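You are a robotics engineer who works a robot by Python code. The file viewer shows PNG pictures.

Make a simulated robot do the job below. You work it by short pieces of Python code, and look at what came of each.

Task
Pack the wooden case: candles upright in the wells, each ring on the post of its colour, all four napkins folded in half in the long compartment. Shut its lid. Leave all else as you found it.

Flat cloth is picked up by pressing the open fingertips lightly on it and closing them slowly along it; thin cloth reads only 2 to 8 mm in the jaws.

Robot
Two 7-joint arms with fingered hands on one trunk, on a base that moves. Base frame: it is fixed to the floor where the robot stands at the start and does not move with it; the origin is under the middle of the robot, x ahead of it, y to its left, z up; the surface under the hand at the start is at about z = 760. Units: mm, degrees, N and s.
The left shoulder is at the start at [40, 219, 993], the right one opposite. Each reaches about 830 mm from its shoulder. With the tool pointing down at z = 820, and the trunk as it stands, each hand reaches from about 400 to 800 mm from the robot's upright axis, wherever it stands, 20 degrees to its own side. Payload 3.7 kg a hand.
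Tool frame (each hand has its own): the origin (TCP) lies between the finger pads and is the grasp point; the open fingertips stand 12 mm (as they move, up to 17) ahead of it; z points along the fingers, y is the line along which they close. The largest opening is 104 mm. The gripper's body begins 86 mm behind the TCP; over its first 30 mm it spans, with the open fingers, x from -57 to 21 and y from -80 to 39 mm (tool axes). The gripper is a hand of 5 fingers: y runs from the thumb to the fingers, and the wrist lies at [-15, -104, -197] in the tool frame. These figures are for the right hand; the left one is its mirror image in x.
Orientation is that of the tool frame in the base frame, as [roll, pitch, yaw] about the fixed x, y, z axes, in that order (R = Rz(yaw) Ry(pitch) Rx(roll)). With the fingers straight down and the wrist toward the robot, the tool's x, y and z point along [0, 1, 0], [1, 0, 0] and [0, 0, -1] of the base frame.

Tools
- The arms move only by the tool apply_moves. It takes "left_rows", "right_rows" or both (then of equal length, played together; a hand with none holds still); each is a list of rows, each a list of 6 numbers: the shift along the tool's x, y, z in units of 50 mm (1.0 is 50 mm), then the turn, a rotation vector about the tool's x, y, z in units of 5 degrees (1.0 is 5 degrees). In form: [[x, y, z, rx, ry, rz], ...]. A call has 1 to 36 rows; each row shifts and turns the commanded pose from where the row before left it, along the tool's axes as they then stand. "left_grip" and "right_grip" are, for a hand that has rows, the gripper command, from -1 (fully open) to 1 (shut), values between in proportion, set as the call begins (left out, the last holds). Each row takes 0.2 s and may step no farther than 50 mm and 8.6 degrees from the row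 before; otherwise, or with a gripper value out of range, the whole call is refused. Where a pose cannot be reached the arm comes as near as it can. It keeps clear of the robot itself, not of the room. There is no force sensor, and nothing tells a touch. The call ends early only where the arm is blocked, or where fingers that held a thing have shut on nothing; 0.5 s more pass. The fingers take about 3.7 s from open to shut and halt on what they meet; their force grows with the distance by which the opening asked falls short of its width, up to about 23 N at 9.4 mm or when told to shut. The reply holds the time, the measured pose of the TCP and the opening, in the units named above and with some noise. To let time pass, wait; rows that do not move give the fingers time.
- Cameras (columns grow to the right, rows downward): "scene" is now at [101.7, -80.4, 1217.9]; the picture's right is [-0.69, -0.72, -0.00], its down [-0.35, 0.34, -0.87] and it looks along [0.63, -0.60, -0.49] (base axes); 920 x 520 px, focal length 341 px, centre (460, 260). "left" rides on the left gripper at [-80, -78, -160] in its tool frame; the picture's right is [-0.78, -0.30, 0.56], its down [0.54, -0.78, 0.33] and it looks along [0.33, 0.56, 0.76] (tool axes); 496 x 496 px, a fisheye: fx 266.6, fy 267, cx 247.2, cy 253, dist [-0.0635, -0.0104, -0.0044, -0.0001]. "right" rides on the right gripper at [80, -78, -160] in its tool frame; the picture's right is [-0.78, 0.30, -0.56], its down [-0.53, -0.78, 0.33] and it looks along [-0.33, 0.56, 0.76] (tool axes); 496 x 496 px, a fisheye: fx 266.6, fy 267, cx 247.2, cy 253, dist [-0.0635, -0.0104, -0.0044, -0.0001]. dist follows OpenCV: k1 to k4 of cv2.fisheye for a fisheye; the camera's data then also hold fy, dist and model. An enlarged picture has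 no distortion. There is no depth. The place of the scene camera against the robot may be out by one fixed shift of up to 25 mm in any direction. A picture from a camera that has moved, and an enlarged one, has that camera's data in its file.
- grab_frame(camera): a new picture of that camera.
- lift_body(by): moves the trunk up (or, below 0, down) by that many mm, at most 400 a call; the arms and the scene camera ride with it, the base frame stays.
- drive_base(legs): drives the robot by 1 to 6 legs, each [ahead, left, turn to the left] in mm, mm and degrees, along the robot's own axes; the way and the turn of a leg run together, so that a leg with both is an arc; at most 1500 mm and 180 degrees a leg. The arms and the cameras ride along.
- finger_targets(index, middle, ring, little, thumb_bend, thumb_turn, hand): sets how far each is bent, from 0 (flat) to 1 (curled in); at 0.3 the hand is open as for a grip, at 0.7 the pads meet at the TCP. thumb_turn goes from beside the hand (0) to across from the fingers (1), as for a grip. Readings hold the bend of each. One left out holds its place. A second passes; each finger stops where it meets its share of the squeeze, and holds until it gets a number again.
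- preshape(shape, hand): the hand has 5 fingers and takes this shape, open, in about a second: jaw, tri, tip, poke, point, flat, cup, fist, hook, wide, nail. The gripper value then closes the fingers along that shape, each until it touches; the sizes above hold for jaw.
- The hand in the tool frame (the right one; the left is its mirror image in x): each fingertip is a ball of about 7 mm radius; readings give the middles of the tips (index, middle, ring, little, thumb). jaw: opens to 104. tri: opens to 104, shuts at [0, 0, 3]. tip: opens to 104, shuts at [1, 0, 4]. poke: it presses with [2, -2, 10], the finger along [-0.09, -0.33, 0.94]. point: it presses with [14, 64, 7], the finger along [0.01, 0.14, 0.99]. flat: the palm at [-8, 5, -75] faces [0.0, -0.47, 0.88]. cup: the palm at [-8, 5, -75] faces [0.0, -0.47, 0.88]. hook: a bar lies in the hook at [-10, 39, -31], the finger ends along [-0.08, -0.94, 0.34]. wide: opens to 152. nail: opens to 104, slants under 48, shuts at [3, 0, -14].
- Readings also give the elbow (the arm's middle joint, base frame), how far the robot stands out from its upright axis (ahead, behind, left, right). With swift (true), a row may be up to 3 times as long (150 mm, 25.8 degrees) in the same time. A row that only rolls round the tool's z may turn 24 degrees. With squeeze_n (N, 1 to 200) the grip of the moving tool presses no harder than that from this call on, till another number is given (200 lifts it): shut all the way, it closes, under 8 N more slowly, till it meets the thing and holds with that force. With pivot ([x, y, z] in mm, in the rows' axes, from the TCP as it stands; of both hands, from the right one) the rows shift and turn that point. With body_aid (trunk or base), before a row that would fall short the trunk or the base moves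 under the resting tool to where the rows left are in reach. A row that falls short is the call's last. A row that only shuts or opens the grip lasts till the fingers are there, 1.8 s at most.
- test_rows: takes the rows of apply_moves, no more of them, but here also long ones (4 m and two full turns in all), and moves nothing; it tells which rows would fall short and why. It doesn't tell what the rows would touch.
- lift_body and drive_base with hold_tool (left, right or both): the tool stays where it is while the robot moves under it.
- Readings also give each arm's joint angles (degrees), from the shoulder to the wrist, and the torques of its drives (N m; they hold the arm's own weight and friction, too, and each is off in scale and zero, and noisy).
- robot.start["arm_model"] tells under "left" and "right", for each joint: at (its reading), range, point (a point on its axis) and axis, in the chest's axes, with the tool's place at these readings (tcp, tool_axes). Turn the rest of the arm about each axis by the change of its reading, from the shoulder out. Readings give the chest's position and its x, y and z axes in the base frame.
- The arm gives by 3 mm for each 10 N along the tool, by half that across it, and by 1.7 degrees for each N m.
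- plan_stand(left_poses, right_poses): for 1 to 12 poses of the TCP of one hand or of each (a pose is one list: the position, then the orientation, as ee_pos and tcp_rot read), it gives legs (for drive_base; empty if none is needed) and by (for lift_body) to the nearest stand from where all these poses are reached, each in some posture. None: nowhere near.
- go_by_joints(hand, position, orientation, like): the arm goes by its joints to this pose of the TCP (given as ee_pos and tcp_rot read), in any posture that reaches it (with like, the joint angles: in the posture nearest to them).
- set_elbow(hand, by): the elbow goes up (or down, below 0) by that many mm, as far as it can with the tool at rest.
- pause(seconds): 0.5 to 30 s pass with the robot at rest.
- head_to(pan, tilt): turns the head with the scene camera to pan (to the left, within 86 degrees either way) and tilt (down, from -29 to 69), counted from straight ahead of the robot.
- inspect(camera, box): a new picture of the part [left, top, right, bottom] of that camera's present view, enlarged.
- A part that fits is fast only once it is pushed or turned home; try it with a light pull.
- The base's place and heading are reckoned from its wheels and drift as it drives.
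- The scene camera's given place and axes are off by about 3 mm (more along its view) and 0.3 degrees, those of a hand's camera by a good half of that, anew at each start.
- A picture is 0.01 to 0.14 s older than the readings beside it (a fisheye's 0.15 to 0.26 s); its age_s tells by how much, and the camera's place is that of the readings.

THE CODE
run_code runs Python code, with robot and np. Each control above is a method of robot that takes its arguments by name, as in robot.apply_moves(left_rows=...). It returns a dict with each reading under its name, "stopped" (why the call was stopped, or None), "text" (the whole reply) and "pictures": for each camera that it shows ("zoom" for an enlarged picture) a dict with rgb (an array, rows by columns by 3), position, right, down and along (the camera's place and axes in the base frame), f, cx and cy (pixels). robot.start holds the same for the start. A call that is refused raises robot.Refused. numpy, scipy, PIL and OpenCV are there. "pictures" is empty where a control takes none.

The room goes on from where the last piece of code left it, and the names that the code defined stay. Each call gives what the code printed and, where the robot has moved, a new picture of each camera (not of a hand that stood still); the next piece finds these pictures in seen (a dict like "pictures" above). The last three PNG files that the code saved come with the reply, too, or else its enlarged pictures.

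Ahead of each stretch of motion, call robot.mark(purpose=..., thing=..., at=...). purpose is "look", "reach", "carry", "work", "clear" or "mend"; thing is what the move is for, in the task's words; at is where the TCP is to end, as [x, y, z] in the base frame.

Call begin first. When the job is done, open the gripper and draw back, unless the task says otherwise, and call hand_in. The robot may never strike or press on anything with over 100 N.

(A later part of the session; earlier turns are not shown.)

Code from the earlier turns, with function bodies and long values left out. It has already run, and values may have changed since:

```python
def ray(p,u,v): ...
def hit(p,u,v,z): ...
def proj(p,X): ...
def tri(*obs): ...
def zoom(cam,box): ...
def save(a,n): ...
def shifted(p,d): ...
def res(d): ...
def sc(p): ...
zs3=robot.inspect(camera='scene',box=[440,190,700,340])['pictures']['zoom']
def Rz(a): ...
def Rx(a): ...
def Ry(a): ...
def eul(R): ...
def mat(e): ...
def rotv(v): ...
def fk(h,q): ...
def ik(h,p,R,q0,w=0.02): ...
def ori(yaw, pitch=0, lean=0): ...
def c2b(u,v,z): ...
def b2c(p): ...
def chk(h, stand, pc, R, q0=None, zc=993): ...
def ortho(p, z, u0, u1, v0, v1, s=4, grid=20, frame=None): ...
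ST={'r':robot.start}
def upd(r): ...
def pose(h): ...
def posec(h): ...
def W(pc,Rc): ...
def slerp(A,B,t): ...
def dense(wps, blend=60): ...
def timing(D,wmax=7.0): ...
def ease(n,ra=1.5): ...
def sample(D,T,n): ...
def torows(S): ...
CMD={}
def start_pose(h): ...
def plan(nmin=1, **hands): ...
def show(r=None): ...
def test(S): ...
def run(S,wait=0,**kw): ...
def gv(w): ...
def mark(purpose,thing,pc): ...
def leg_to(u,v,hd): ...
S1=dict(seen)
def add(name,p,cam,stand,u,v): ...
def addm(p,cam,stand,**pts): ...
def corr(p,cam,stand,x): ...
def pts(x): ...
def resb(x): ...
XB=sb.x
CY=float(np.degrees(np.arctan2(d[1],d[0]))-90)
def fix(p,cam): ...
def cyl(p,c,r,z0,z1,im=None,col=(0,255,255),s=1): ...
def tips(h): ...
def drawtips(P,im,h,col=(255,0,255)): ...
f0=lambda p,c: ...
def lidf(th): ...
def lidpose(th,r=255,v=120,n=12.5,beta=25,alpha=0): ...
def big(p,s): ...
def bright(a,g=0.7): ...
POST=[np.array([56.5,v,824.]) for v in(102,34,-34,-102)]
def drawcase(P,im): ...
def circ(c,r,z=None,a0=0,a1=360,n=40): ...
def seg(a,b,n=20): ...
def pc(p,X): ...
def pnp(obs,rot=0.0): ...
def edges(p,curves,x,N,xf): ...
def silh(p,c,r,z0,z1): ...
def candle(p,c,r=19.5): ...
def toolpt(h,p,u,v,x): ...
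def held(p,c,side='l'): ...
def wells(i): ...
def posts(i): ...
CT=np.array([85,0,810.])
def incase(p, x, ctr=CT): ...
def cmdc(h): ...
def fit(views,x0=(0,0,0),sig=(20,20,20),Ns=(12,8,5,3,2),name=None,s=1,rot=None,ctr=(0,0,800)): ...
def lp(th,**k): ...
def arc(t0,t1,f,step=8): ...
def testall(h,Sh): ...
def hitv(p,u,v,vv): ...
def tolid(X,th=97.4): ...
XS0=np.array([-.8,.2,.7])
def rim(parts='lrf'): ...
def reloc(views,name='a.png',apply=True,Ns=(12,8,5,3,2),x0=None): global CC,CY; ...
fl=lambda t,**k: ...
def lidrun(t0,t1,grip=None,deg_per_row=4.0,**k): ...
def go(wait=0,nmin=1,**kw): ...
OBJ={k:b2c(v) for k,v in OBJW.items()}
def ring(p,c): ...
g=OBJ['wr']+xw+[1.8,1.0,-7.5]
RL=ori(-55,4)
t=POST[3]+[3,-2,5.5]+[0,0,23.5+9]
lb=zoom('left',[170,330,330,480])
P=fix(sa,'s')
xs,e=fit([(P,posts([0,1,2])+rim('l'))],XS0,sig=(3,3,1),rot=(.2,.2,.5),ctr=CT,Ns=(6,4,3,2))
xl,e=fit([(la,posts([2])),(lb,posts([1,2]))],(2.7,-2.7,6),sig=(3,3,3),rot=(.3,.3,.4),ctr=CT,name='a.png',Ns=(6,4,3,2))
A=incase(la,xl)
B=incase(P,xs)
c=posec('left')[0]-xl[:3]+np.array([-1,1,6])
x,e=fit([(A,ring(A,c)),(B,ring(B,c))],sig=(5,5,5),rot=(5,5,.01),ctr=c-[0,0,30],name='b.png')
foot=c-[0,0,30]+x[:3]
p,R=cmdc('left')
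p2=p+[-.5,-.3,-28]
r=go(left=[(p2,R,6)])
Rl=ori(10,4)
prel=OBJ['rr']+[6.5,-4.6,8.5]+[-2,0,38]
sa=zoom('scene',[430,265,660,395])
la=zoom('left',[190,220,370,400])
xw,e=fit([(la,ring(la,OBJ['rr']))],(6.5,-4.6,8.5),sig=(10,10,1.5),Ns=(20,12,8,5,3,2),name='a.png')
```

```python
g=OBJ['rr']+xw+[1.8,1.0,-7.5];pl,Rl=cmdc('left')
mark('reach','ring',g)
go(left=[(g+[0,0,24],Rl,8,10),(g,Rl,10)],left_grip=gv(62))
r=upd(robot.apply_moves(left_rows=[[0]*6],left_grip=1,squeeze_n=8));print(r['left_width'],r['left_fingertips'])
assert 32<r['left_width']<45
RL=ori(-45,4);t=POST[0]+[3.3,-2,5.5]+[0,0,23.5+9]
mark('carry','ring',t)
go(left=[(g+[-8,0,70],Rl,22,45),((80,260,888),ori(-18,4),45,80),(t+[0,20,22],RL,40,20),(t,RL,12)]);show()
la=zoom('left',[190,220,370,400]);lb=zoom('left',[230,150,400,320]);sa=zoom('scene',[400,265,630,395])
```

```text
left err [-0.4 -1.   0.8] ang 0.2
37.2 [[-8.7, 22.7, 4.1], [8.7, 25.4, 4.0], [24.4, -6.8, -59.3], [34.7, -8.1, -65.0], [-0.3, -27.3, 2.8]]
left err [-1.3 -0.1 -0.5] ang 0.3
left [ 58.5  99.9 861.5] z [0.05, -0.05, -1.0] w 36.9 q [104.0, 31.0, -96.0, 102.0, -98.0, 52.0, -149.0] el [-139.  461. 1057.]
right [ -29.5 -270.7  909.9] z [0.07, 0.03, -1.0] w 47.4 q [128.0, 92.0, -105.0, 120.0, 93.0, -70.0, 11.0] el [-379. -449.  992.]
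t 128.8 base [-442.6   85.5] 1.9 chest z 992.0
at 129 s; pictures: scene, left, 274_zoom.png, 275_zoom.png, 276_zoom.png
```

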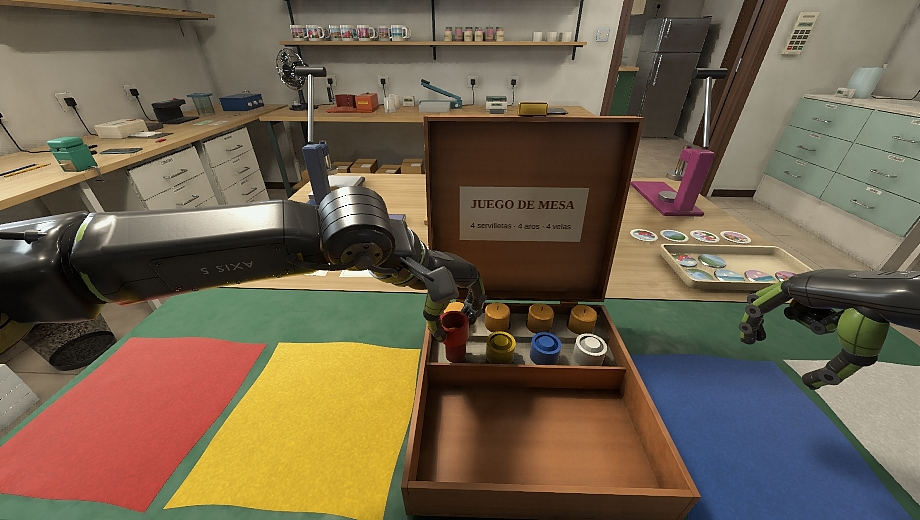

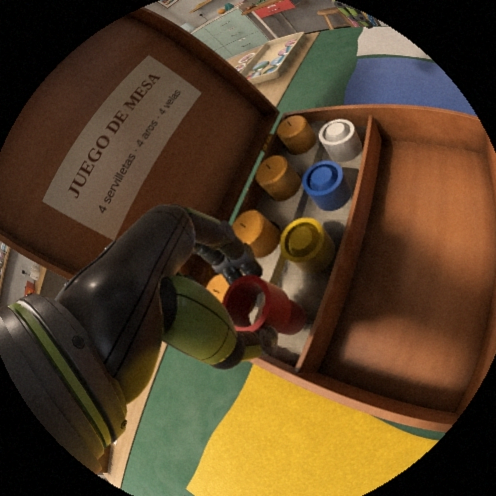

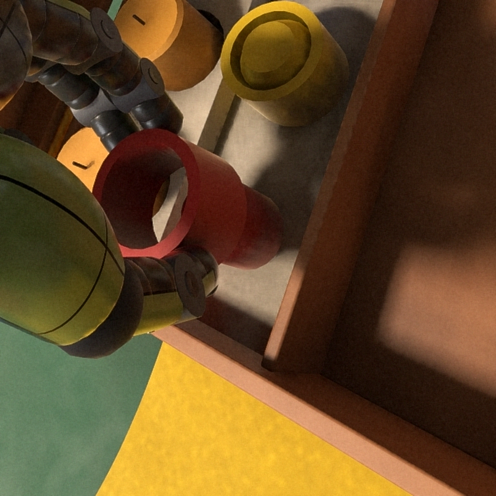

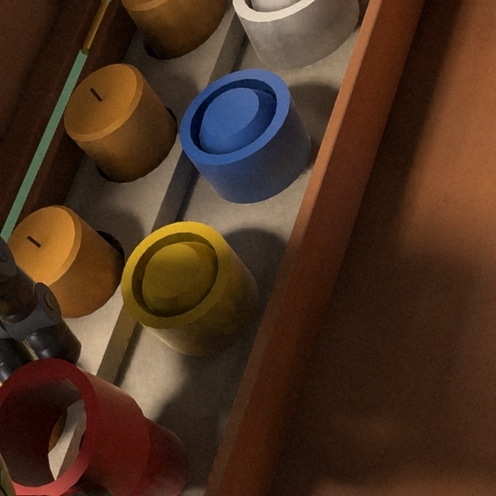

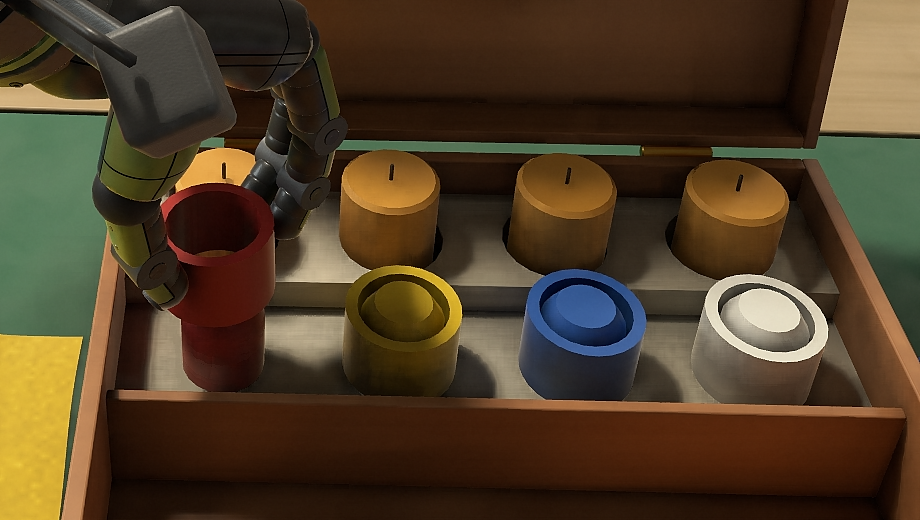

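```python
P=fix(sa,'s')
xs,e=fit([(P,posts([1,2,3])+rim('r'))],XS0,sig=(3,3,1),rot=(.2,.2,.5),ctr=CT,Ns=(6,4,3,2));print(xs,e)
xl,e=fit([(la,posts([1])),(lb,posts([1,2]))],(3,-2,5.5),sig=(2,2,1.5),rot=(.3,.3,.4),ctr=CT,name='a.png',Ns=(6,4,3,2));print(xl,e)
A=incase(la,xl);B=incase(P,xs)
c=posec('left')[0]-xl[:3]+np.array([0,0,6])
x,e=fit([(A,ring(A,c)),(B,ring(B,c))],sig=(5,5,5),rot=(5,5,.01),ctr=c-[0,0,30],name='b.png');foot=c-[0,0,30]+x[:3];print(x,e,'foot',foot,'post',POST[0])
d=POST[0]-foot;assert np.abs(d[:2]).max()<4 and -14<d[2]<-3
p,R=cmdc('left');R2=ori(-52,4);p2=p+[d[0],d[1],802-foot[2]]
mark('carry','ring',p2)
r=go(left=[(p+[d[0],d[1],-6],slerp(R,R2,.5),5,3),(p2,R2,6)])
```

```text
[-0.7  0.3  0.7  0.  -0.   0. ] 0.13
[ 2.7 -1.5  5.5  0.  -0.  -0.2] 0.19
[ 0.9  2.2 -0.1 -2.2 -0.2  0. ] 0.7 foot [ 56.7 103.6 831.9] post [ 56.5 102.  824. ]
left err [-0.7 -0.1 -0.5] ang 0.3
at 131 s; pictures: scene, left, a.png, b.png
```

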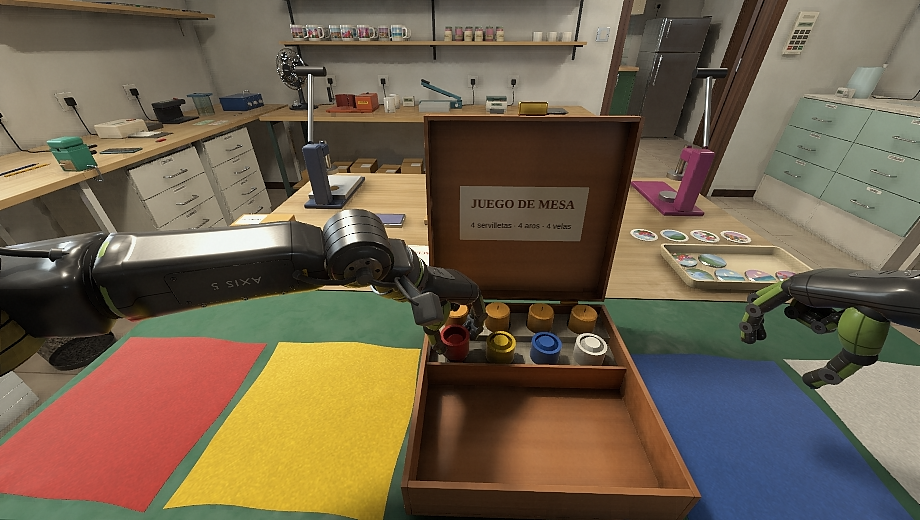

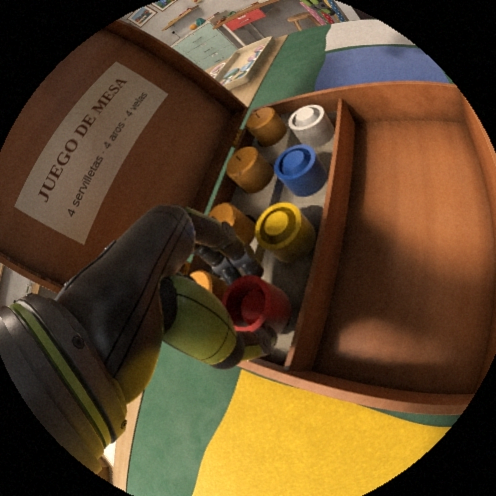

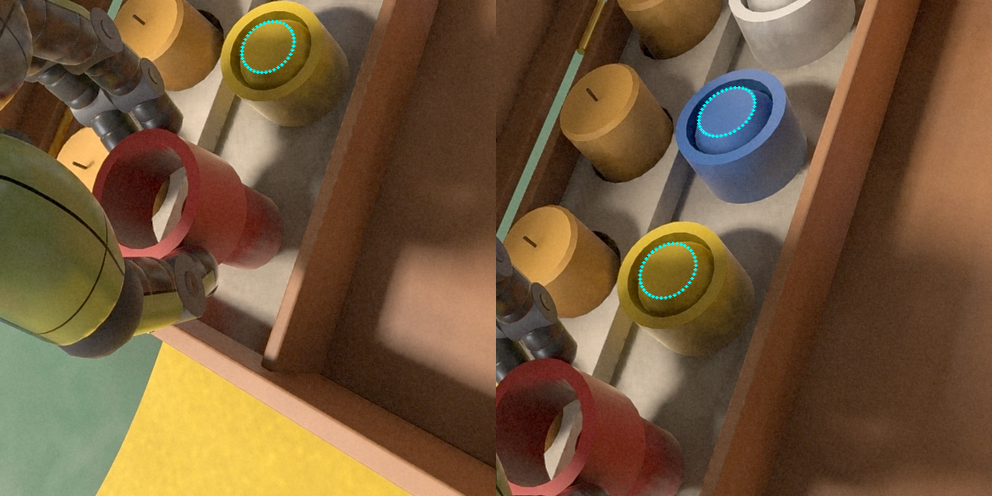

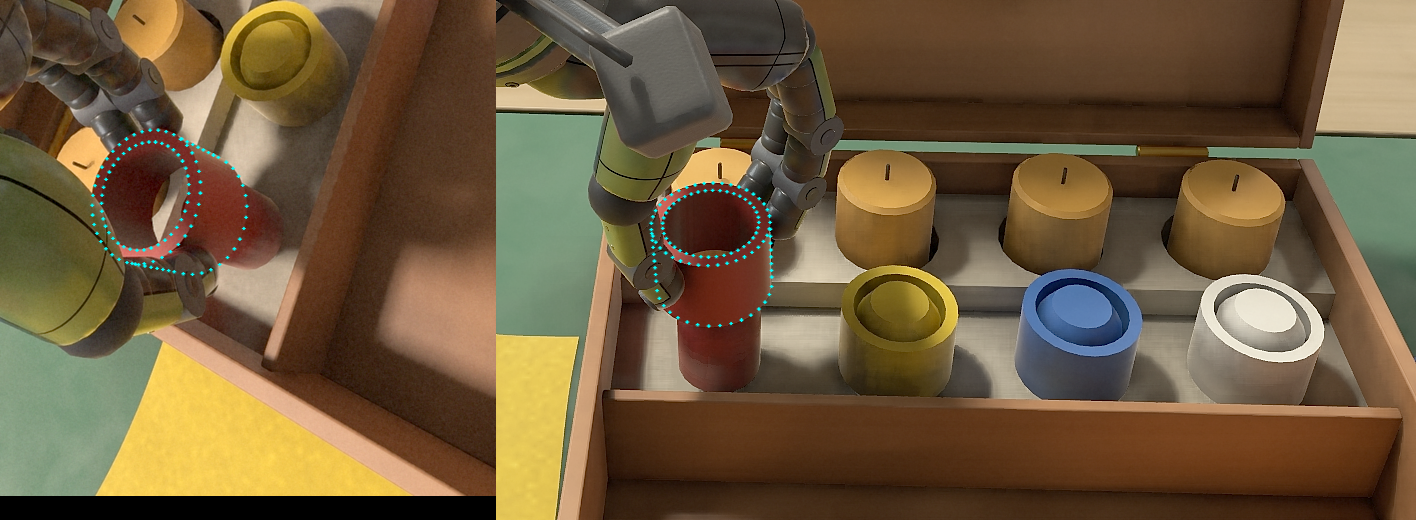

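```python
ZT=759.
Pn=fix(zoom('scene',[0,300,460,520]),'s')
save(ortho(Pn,ZT,-200,140,130,730,2,grid=20),'a.png')
save(ortho(corr(S1['scene'],'s',1,XB),ZT,-200,140,-730,730,1,grid=50),'b.png')
save(ortho(corr(zs3,'s',0,XB),ZT,-200,140,-730,-130,2,grid=20),'c.png')
```

```text
at 131 s; pictures: a.png, b.png, c.png
```

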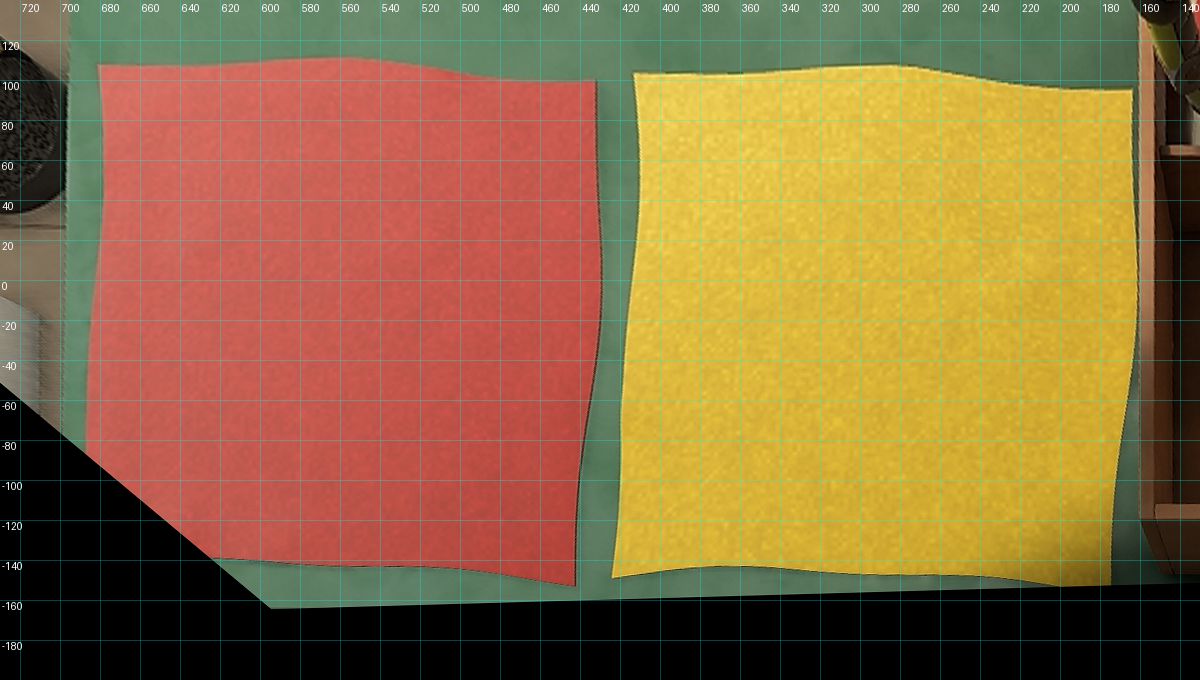

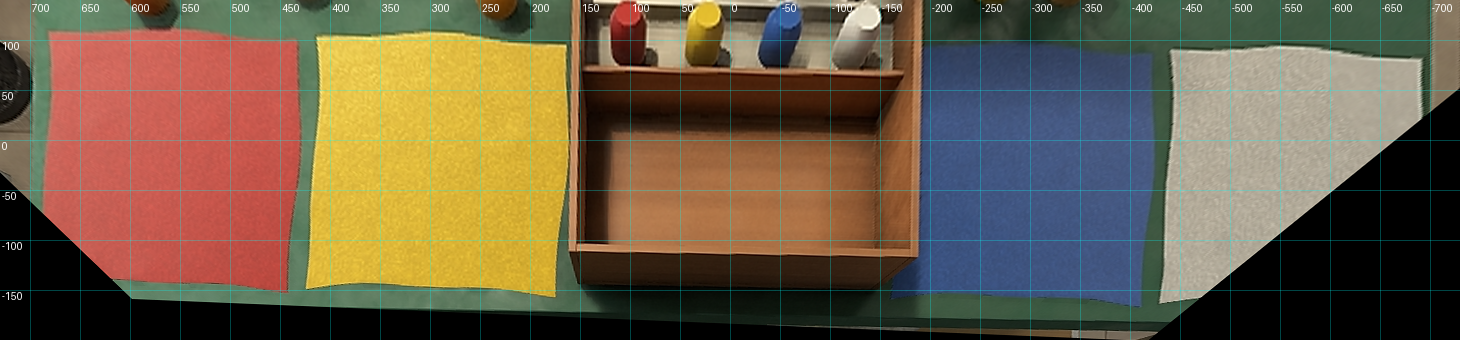

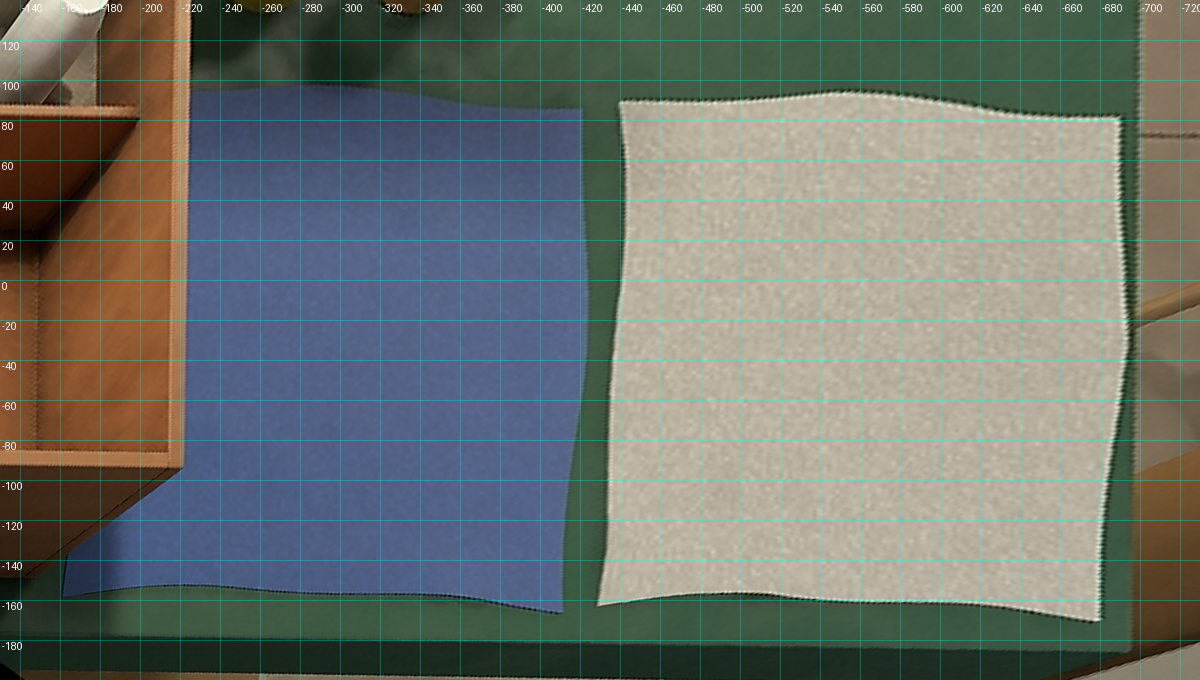

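```python
ql=ST['r']['left_joint angles'];qr=ST['r']['right_joint angles'];D=88
for st in((-520,280,0),(-520,-280,0)):
    print(st);sgn=np.sign(st[1])
    for nm,u,v,z,pt in(('near',-24,292*sgn,778,0),('lift',-60,292*sgn,945,0),('over',-118,0,945,0),('touch',-118,0,875,0),('end',-30,0,785,-12),('far',-20,560*sgn,778,0),('farlift',-60,560*sgn,945,0)):
        a=chk('left',st,(u,v+D,z),ori(-15,pt),ql);b=chk('right',st,(u,v-D,z),ori(15,pt),[112,40,-108,103,100,-43,8])
        print(' ',nm,'L',a[0].round(),a[1],a[2].round(),' R',b[0].round(),b[1],b[2].round())
```

```text
(-520, 280, 0)
  near L [  96.   41. -100.  114. -123.   65. -112.] 0.0 [-227.  693. 1014.]  R [ 101.   36. -108.  112.   58.  -61.   73.] 0.0 [-216. -107. 1042.]
  lift L [ 121.   41.  -97.  114.  -96.   73. -118.] 0.0 [-262.  695. 1120.]  R [ 132.   35. -111.  113.   90.  -63.   65.] 0.0 [-274. -105. 1169.]
  over L [125. -11. -95.  84. -92.  76. -97.] 0.0 [-226.  422. 1166.]  R [126.  87. -97. 116.  95. -79.  16.] 0.0 [-449. -253. 1014.]
  touch L [ 115.  -12.  -98.   89. -102.   76.  -90.] 0.0 [-202.  419. 1122.]  R [ 118.   92. -101.  121.   88.  -69.   16.] 0.0 [-469. -255.  996.]
  end L [ 100.  -17. -104.   59.  -96.   69. -115.] 0.0 [-186.  391. 1040.]  R [ 113.   69. -119.   97.   92.  -58.   13.] 0.0 [-356. -226. 1037.]
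  far L [  98.   76. -103.  104.  -99.   49. -164.] 0.0 [-386.  805. 1002.]  R [ 106.  -15. -113.   72.   75.  -58.   82.] 0.0 [-187.  161. 1069.]
  farlift L [ 115.   78.  -90.  105.  -87.   76. -166.] 0.0 [-401.  807. 1029.]  R [ 130.  -13. -109.   74.  100.  -63.   73.] 0.0 [-243.  153. 1185.]
(-520, -280, 0)
  near L [  95.   36. -100.  112. -123.   66. -110.] 0.0 [-214.  113. 1015.]  R [ 102.   40. -108.  114.   59.  -60.   70.] 0.0 [-229. -686. 1040.]
  lift L [ 121.   37.  -97.  113.  -96.   73. -116.] 0.0 [-251.  115. 1127.]  R [ 132.   40. -111.  115.   89.  -64.   62.] 0.0 [-285. -685. 1159.]
  over L [ 115.   86.  -85.  116.  -86.   80. -163.] 0.0 [-445.  257. 1011.]  R [ 136.  -12. -107.   85.  101.  -63.   82.] 0.0 [-265. -410. 1211.]
  touch L [ 107.   91.  -91.  121.  -92.   69. -163.] 0.0 [-467.  259.  996.]  R [ 127.  -13. -108.   90.   88.  -63.   92.] 0.0 [-233. -405. 1171.]
  end L [ 102.   70. -104.   97.  -92.   63. -167.] 0.0 [-355.  233. 1014.]  R [ 108.  -18. -115.   61.   98.  -60.   65.] 0.0 [-196. -379. 1075.]
  far L [  98.  -13. -104.   71. -114.   67. -102.] 0.0 [-178. -149. 1031.]  R [ 109.   75. -117.  103.   84.  -45.   16.] 0.0 [-386. -799. 1018.]
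  farlift L [ 120.  -12.  -97.   73.  -93.   74. -107.] 0.0 [-214. -143. 1146.]  R [ 127.   78. -104.  105.   95.  -73.   13.] 0.0 [-408. -803. 1042.]
at 131 s; pictures: none, as the robot has not moved
```

```python
def base():
    x,y,h=ST['r']['robot x, y, heading'];b=b2c([x,y,0]);return np.array([b[0],b[1],h-CY])
def before(pc,R,st):
    b=base();Q=Rz(b[2]-st[2]);return Q@(np.array(pc,float)-[st[0],st[1],0])+[b[0],b[1],0],Q@R
STL=(-520,270,0)
p,R=cmdc('left')
mark('clear','ring',p+[0,0,55])
upd(robot.apply_moves(left_rows=[[0]*6],left_grip=gv(48)))
a=before((-22,292+D,876),ori(-15),STL);b=before((-20,292-D,876),ori(15),STL);print(a[0],b[0])
mark('reach','yellow napkin',a[0])
go(left=[(p+[0,0,52],R,18,25),(*a,30)],right=[((20,-150,900),ori(17,2),35,60),(*b,35)])
mark('reach','yellow napkin',(-22,292+D,876))
upd(robot.drive_base(legs=[leg_to(*STL)]));CMD.clear();show()
sa=zoom('scene',[520,260,760,470])
```

```text
[ 51.6 211.6 876. ] [ 59.3  35.8 876. ]
left err [-1.6 -0.1 -0.4] ang 0.3
right err [ 1.  -0.5 -0.4] ang 0.2
left [-22.3 383.3 876. ] z [0.0, -0.0, -1.0] w 48.7 q [113.0, 42.0, -102.0, 112.0, -105.0, 66.0, -118.0] el [-246.  689. 1085.]
right [-17.9 206.8 876.2] z [0.0, -0.0, -1.0] w 47.4 q [119.0, 32.0, -110.0, 109.0, 78.0, -61.0, 67.0] el [-233. -101. 1119.]
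t 137.3 base [-518.7  275.2] 0.1 chest z 991.0
at 137 s; pictures: scene, right, left, 286_zoom.png
```

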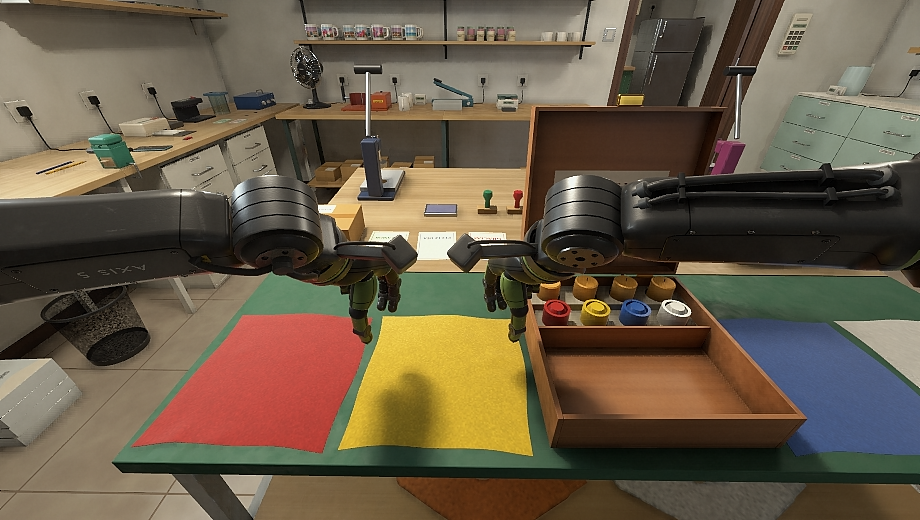

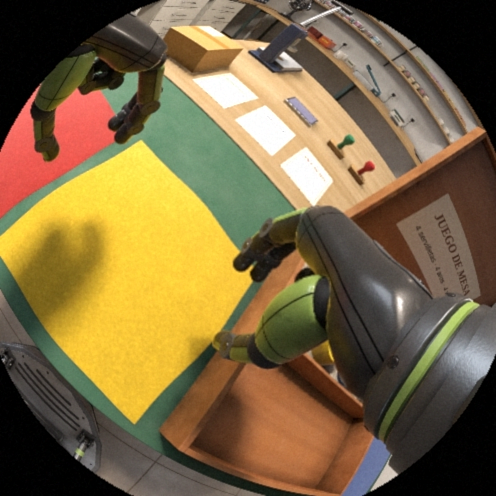

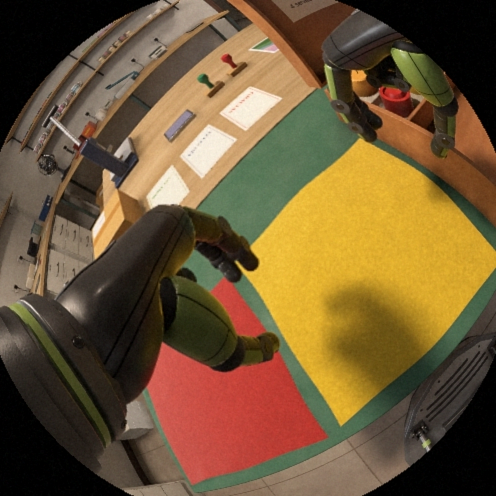

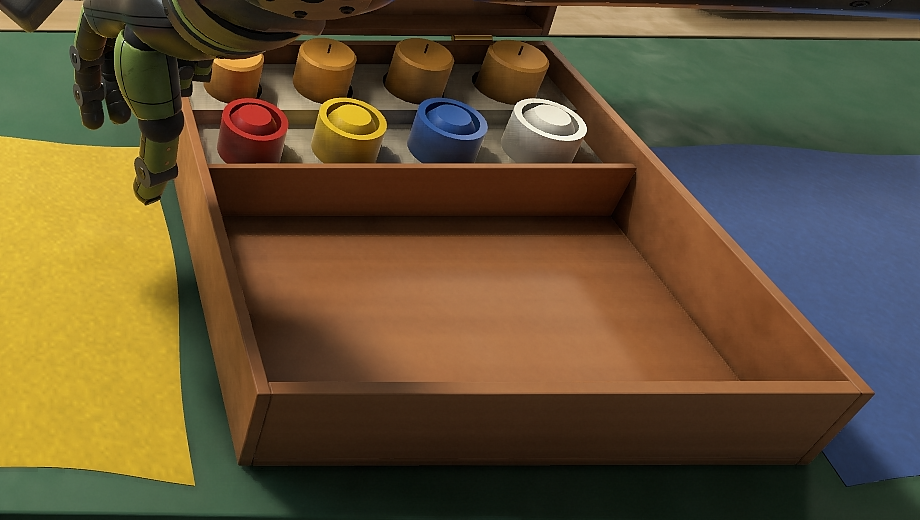

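```python
P=fix(sa,'s')
def rimall(): return rim()+[seg((-147,-140,822),(-147,140,822)),seg((25,-130,808.5),(25,130,808.5))][:1]
print(b2c(hit(P,257,394,822.7)),b2c(hit(P,875,393,822.7)),b2c(hit(P,252,114,824.7)),b2c(hit(P,550,114,824.7)))
x0=b2c(hit(P,550,114,824.7))-POST[3]
x=reloc([(P,posts([0,1,2,3])+rimall())],x0=[x0[0],x0[1],.7],Ns=(6,4,3,2))
Pn=fix(zoom('scene',[100,290,560,490]),'s');save(ortho(Pn,ZT+.7,-200,140,130,730,2,grid=20),'b.png')
save(np.hstack([ortho(seen['left'],766,-200,140,130,450,2),ortho(seen['right'],765,-200,140,130,450,2)]),'c.png');show()
print('divider',b2c(hit(P,420,164,809)),b2c(hit(P,420,168,809)),'floor',b2c(hit(P,420,216,765.7)))
```

```text
[-147.1  152.3  822.7] [-147.  -147.6  822.7] [ 56.4 105.9 824.7] [ 56.6 -98.7 824.7]
reloc [0.05, 2.02, 0.4, -0.06, 0.1, -0.07] 0.3
left [-23.6 381.4 876. ] z [0.0, -0.0, -1.0] w 48.7 q [113.0, 42.0, -102.0, 112.0, -105.0, 66.0, -118.0] el [-248.  687. 1085.]
right [-19.  204.9 876.2] z [0.0, -0.0, -1.0] w 47.4 q [119.0, 32.0, -110.0, 109.0, 78.0, -61.0, 67.0] el [-234. -103. 1119.]
t 137.3 base [-519.9  272.8] 0.1 chest z 991.0
divider [ 23.5  -2.1 809. ] [ 19.8  -0.6 809. ] floor [ 18.1 -11.5 765.7]
at 137 s; pictures: a.png, b.png, c.png
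```

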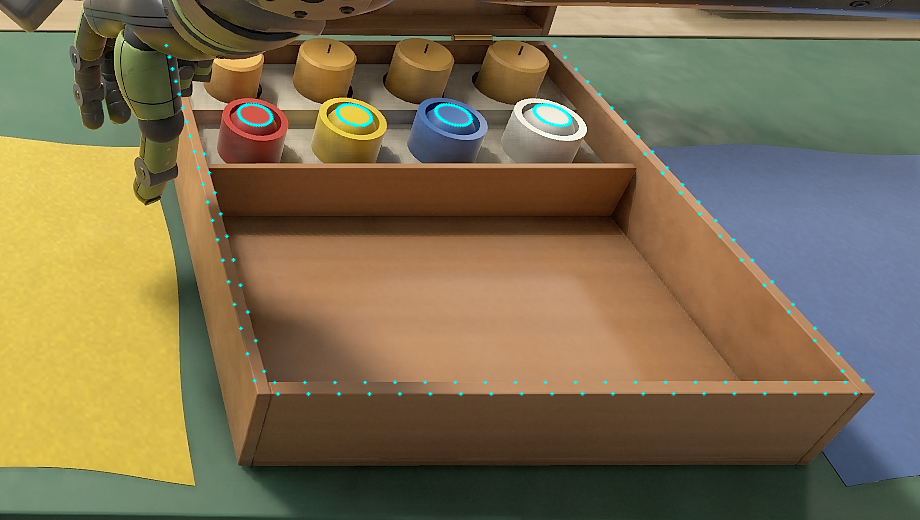

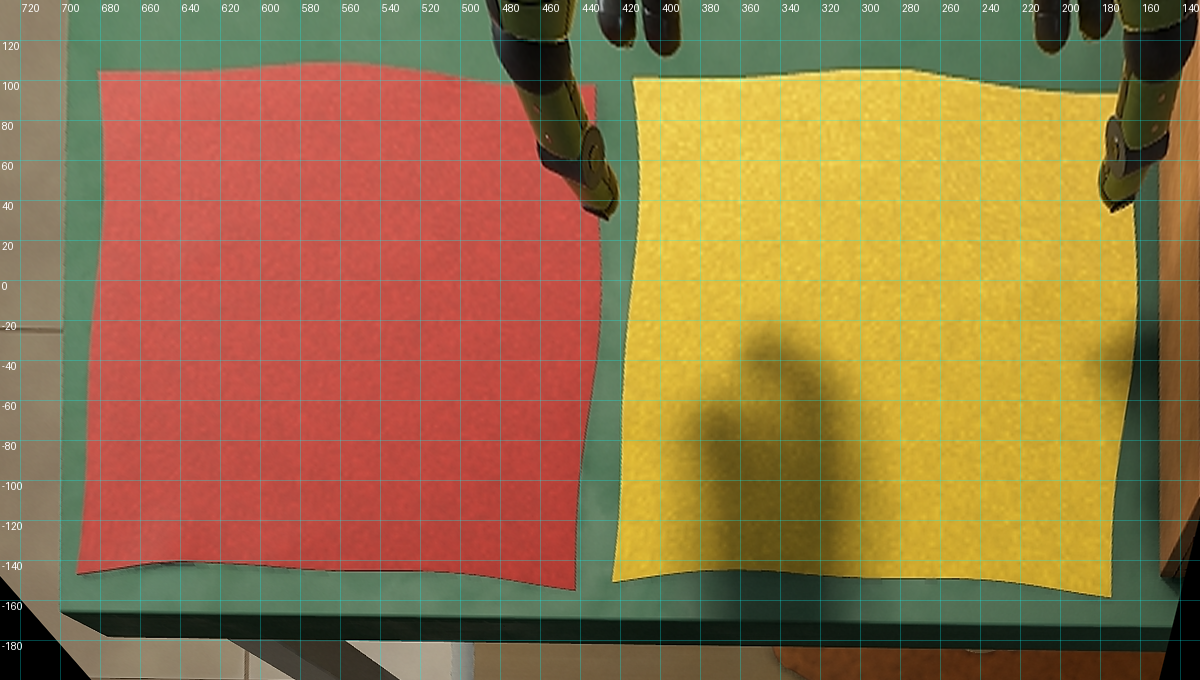

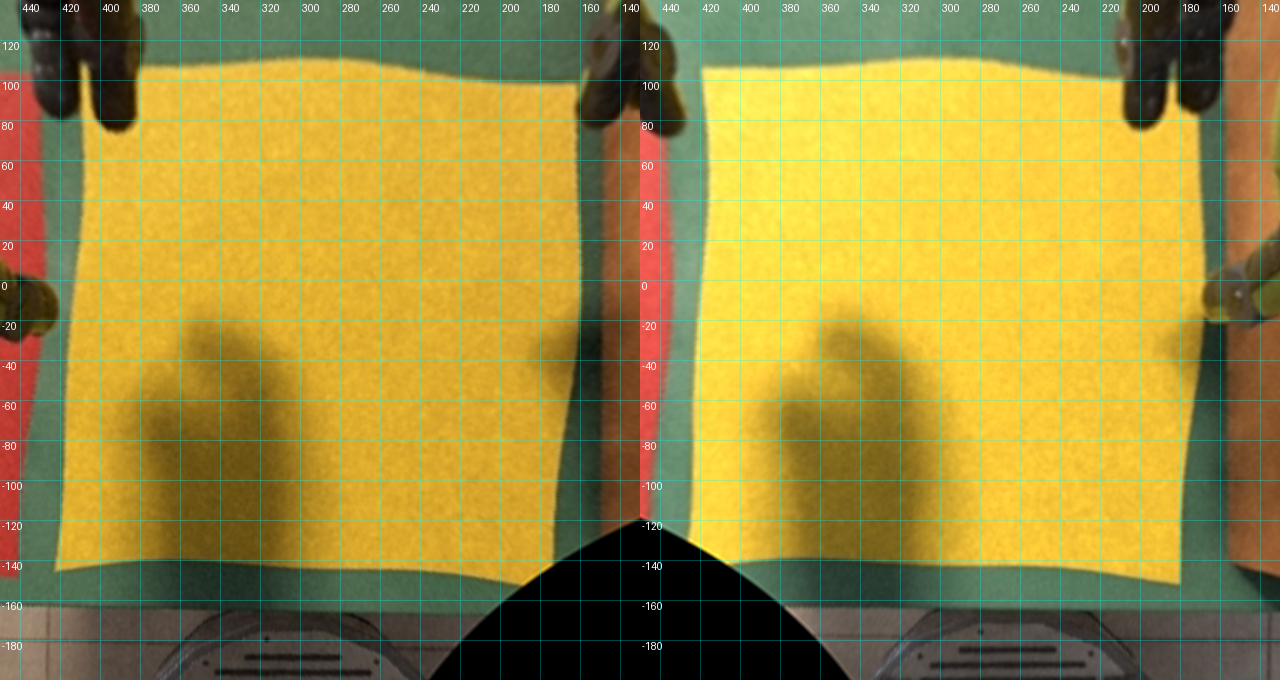

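```python
RLn=ori(-15);RRn=ori(15)
gl=np.array([-16+.8,377,775.5]);gr=np.array([-20.5-.6,208,773.5])
mark('reach','yellow napkin',gl)
T0=(np.array(ST['r']['left_joint torques']),np.array(ST['r']['right_joint torques']))
r=go(left=[(gl+[0,0,14],RLn,18,4),(gl,RLn,4)],right=[(gr+[0,0,14],RRn,18,4),(gr,RRn,4)],left_grip=gv(37),right_grip=gv(37),squeeze_n=200);show()
print(T0,r['left_joint torques'],r['right_joint torques'],r['left_fingertips'],r['right_fingertips'])
la=zoom('left',[200,230,320,380]);ra=zoom('right',[176,230,296,380]);sa=zoom('scene',[330,310,560,440])
```

```text
left err [ 0.1 -0.5 -0.3] ang 0.2
right err [ 0.6 -0.   2.4] ang 0.3
left [-15.1 376.5 775.2] z [-0.0, -0.0, -1.0] w 38.1 q [101.0, 40.0, -107.0, 112.0, -121.0, 60.0, -112.0] el [-229.  680. 1035.]
right [-20.5 208.  775.9] z [0.01, -0.0, -1.0] w 38.1 q [108.0, 31.0, -115.0, 111.0, 60.0, -57.0, 78.0] el [-209.  -97. 1068.]
t 139.7 base [-519.9  272.9] 0.1 chest z 990.9
(array([13.6, -2.2,  6.2, -2.5, -0.6, -0.5, -0.1]), array([12.9, -1.7,  8.3, -2.9, -0.5,  0.3, -0. ])) [14.1, -1.19, 6.69, -1.35, -0.61, -0.34, -0.06] [10.92, -1.85, 6.0, -1.0, -0.06, 0.12, -0.03] [[-9.6, 24.9, 4.3], [8.2, 25.4, 4.1], [25.2, -6.7, -55.0], [36.6, -8.0, -61.2], [0.6, -26.5, 2.8]] [[7.8, 25.1, 3.9], [-9.6, 25.5, 2.8], [-25.0, -6.7, -54.5], [-35.1, -8.1, -62.2], [0.4, -25.7, 3.3]]
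at 140 s; pictures: scene, right, left, 291_zoom.png, 292_zoom.png, 293_zoom.png
```

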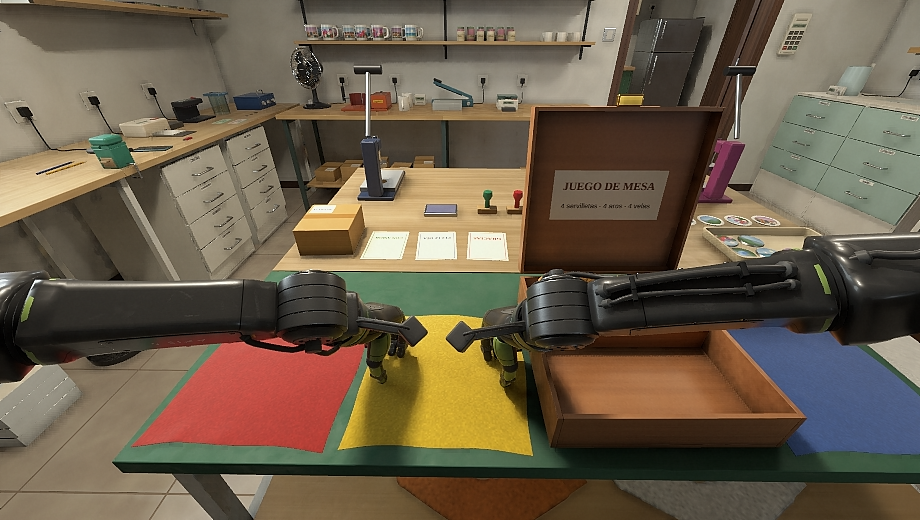

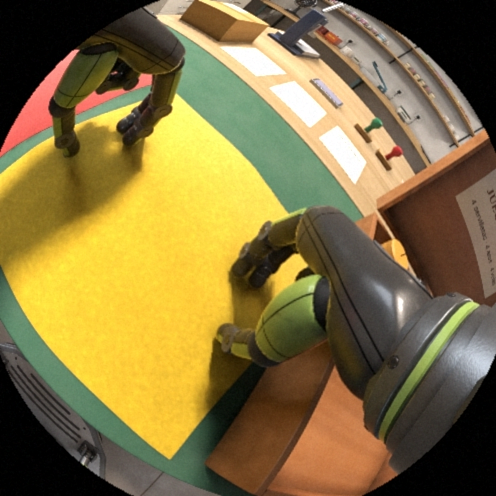

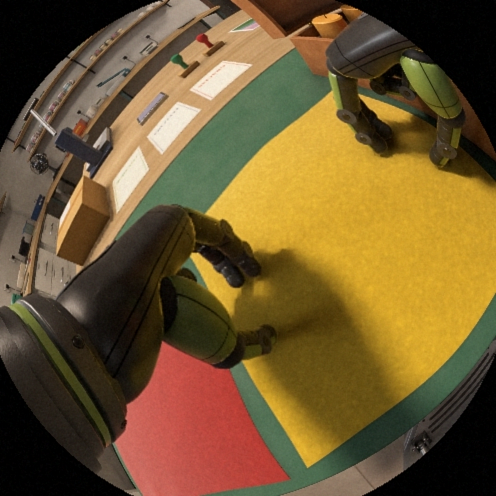

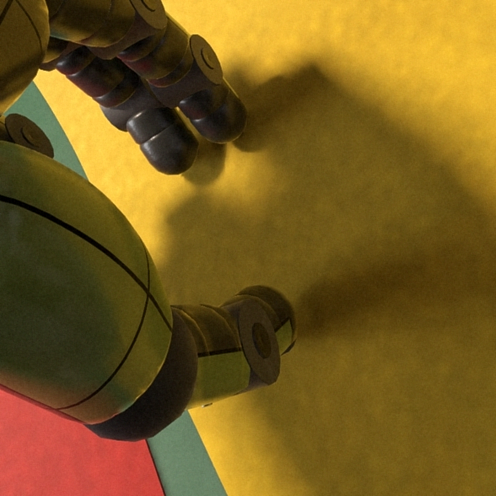

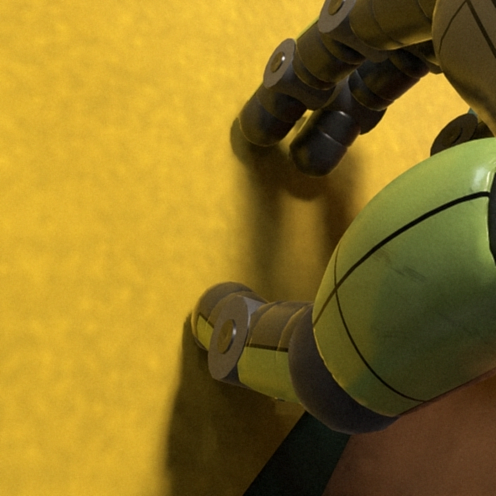

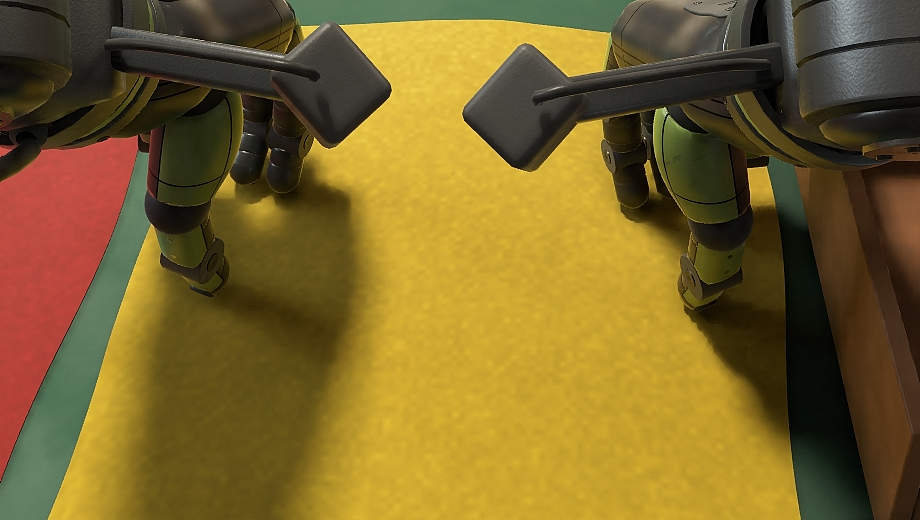

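```python
a=zoom('left',[335,50,470,180]);b=zoom('right',[40,45,180,170]);c=zoom('scene',[490,330,560,400])
save(np.hstack([bright(big(a,2)['rgb'],.6),bright(big(b,2)['rgb'],.6)]),'a.png');save(bright(c['rgb'],.6),'b.png')
```

```text
at 140 s; pictures: a.png, b.png
```

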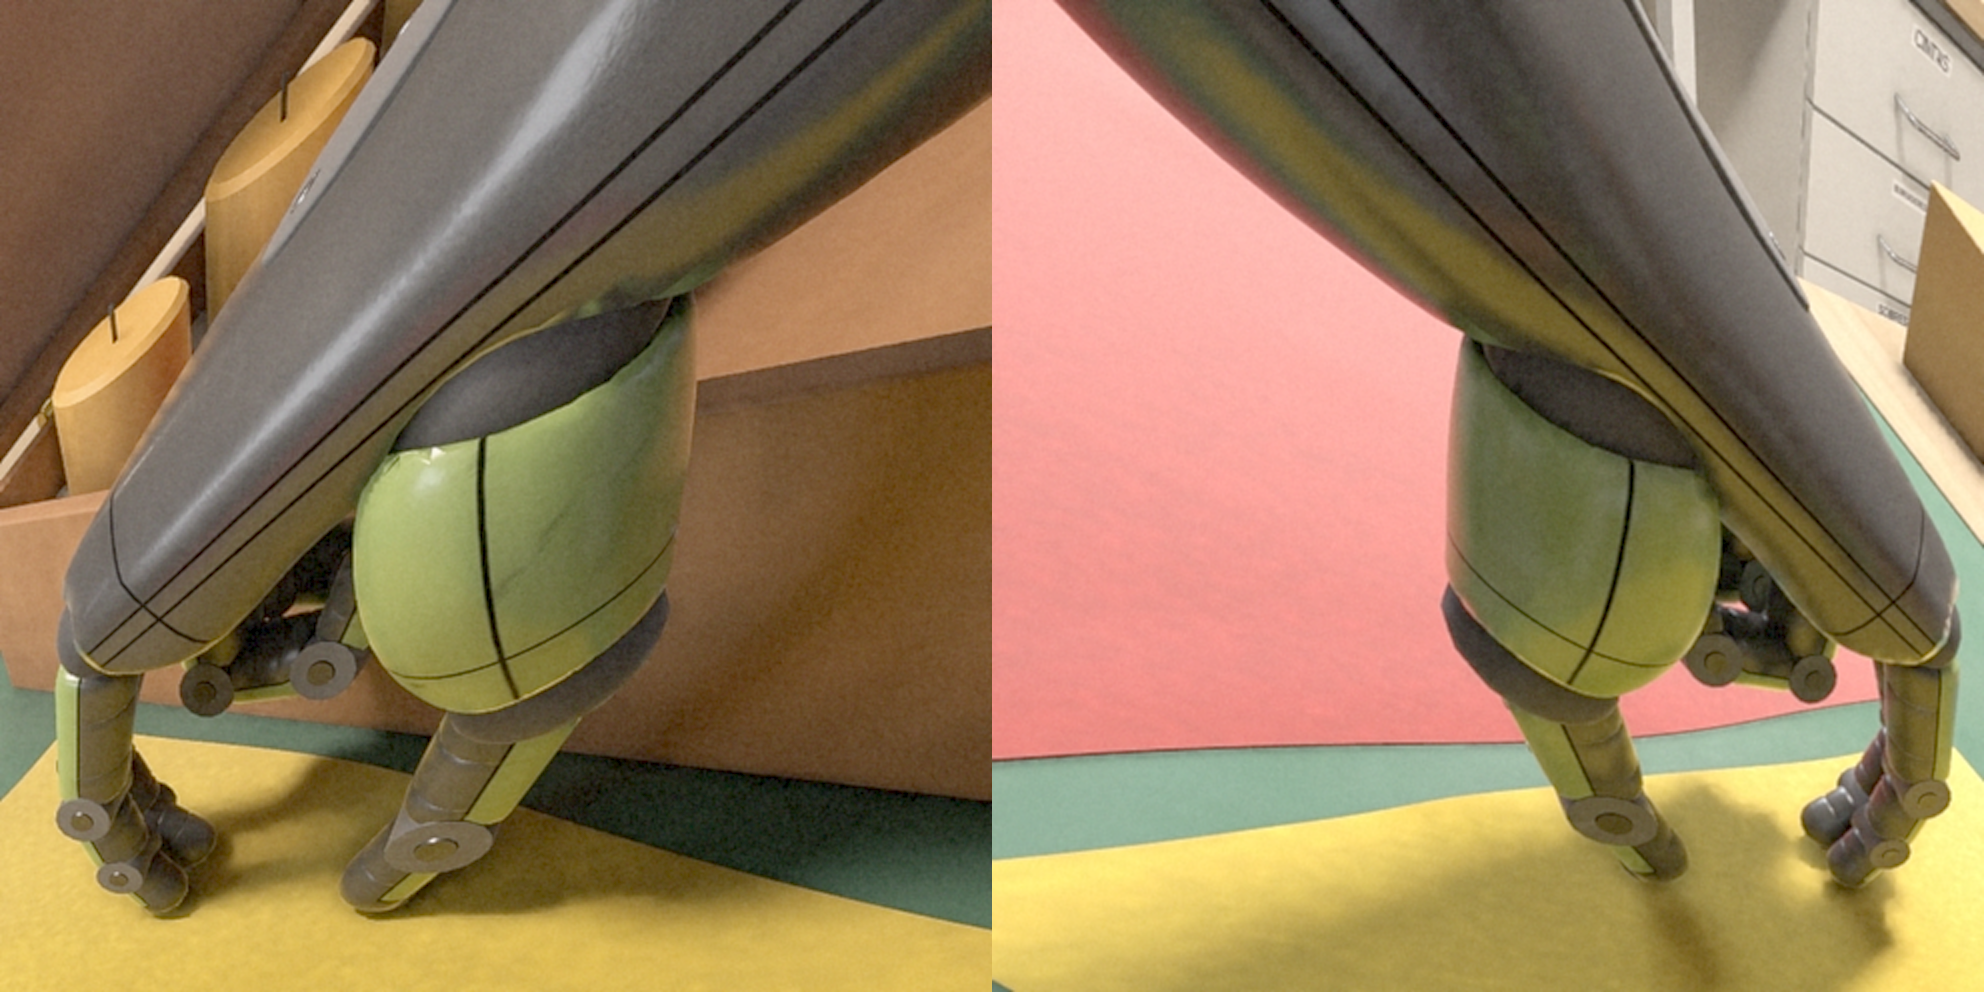

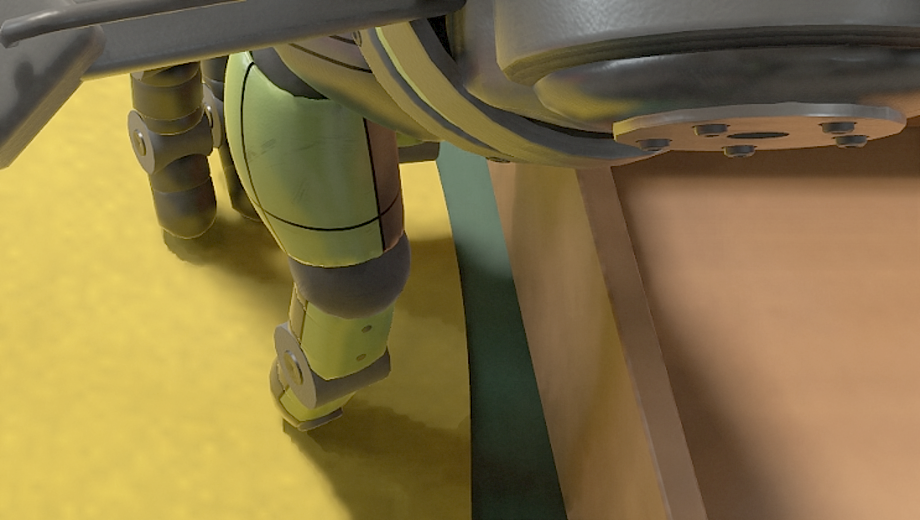

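```python
RLn=ori(-15,-2.5);RRn=ori(15,-2.5)
gl=gl+[0,0,-5];gr=gr+[0,0,-1.2]
mark('reach','yellow napkin',gl)
r=go(left=[(gl,RLn,3)],right=[(gr,RRn,3)]);
print(r['left_joint torques'],r['right_joint torques'],r['left_fingertips'],r['right_fingertips'])
la=zoom('left',[200,230,320,380]);ra=zoom('right',[176,230,296,380]);save(np.hstack([bright(la['rgb']),bright(ra['rgb'])]),'a.png')
```

```text
left err [ 1.5 -1.5  4.7] ang 0.5
right err [ 1.  -0.1  5.2] ang 0.9
[11.2, -1.7, 3.72, 0.41, 0.24, -0.08, -0.1] [9.91, -1.35, 4.47, -0.48, 0.0, 0.14, 0.03] [[-9.6, 24.9, 4.3], [9.0, 25.0, 4.2], [25.2, -6.7, -55.0], [36.6, -8.0, -61.2], [0.6, -26.5, 2.8]] [[8.9, 25.3, 3.7], [-9.3, 25.4, 4.4], [-25.0, -6.7, -54.5], [-35.1, -8.1, -62.2], [-0.1, -26.0, 4.1]]
at 141 s; pictures: scene, right, a.png
```

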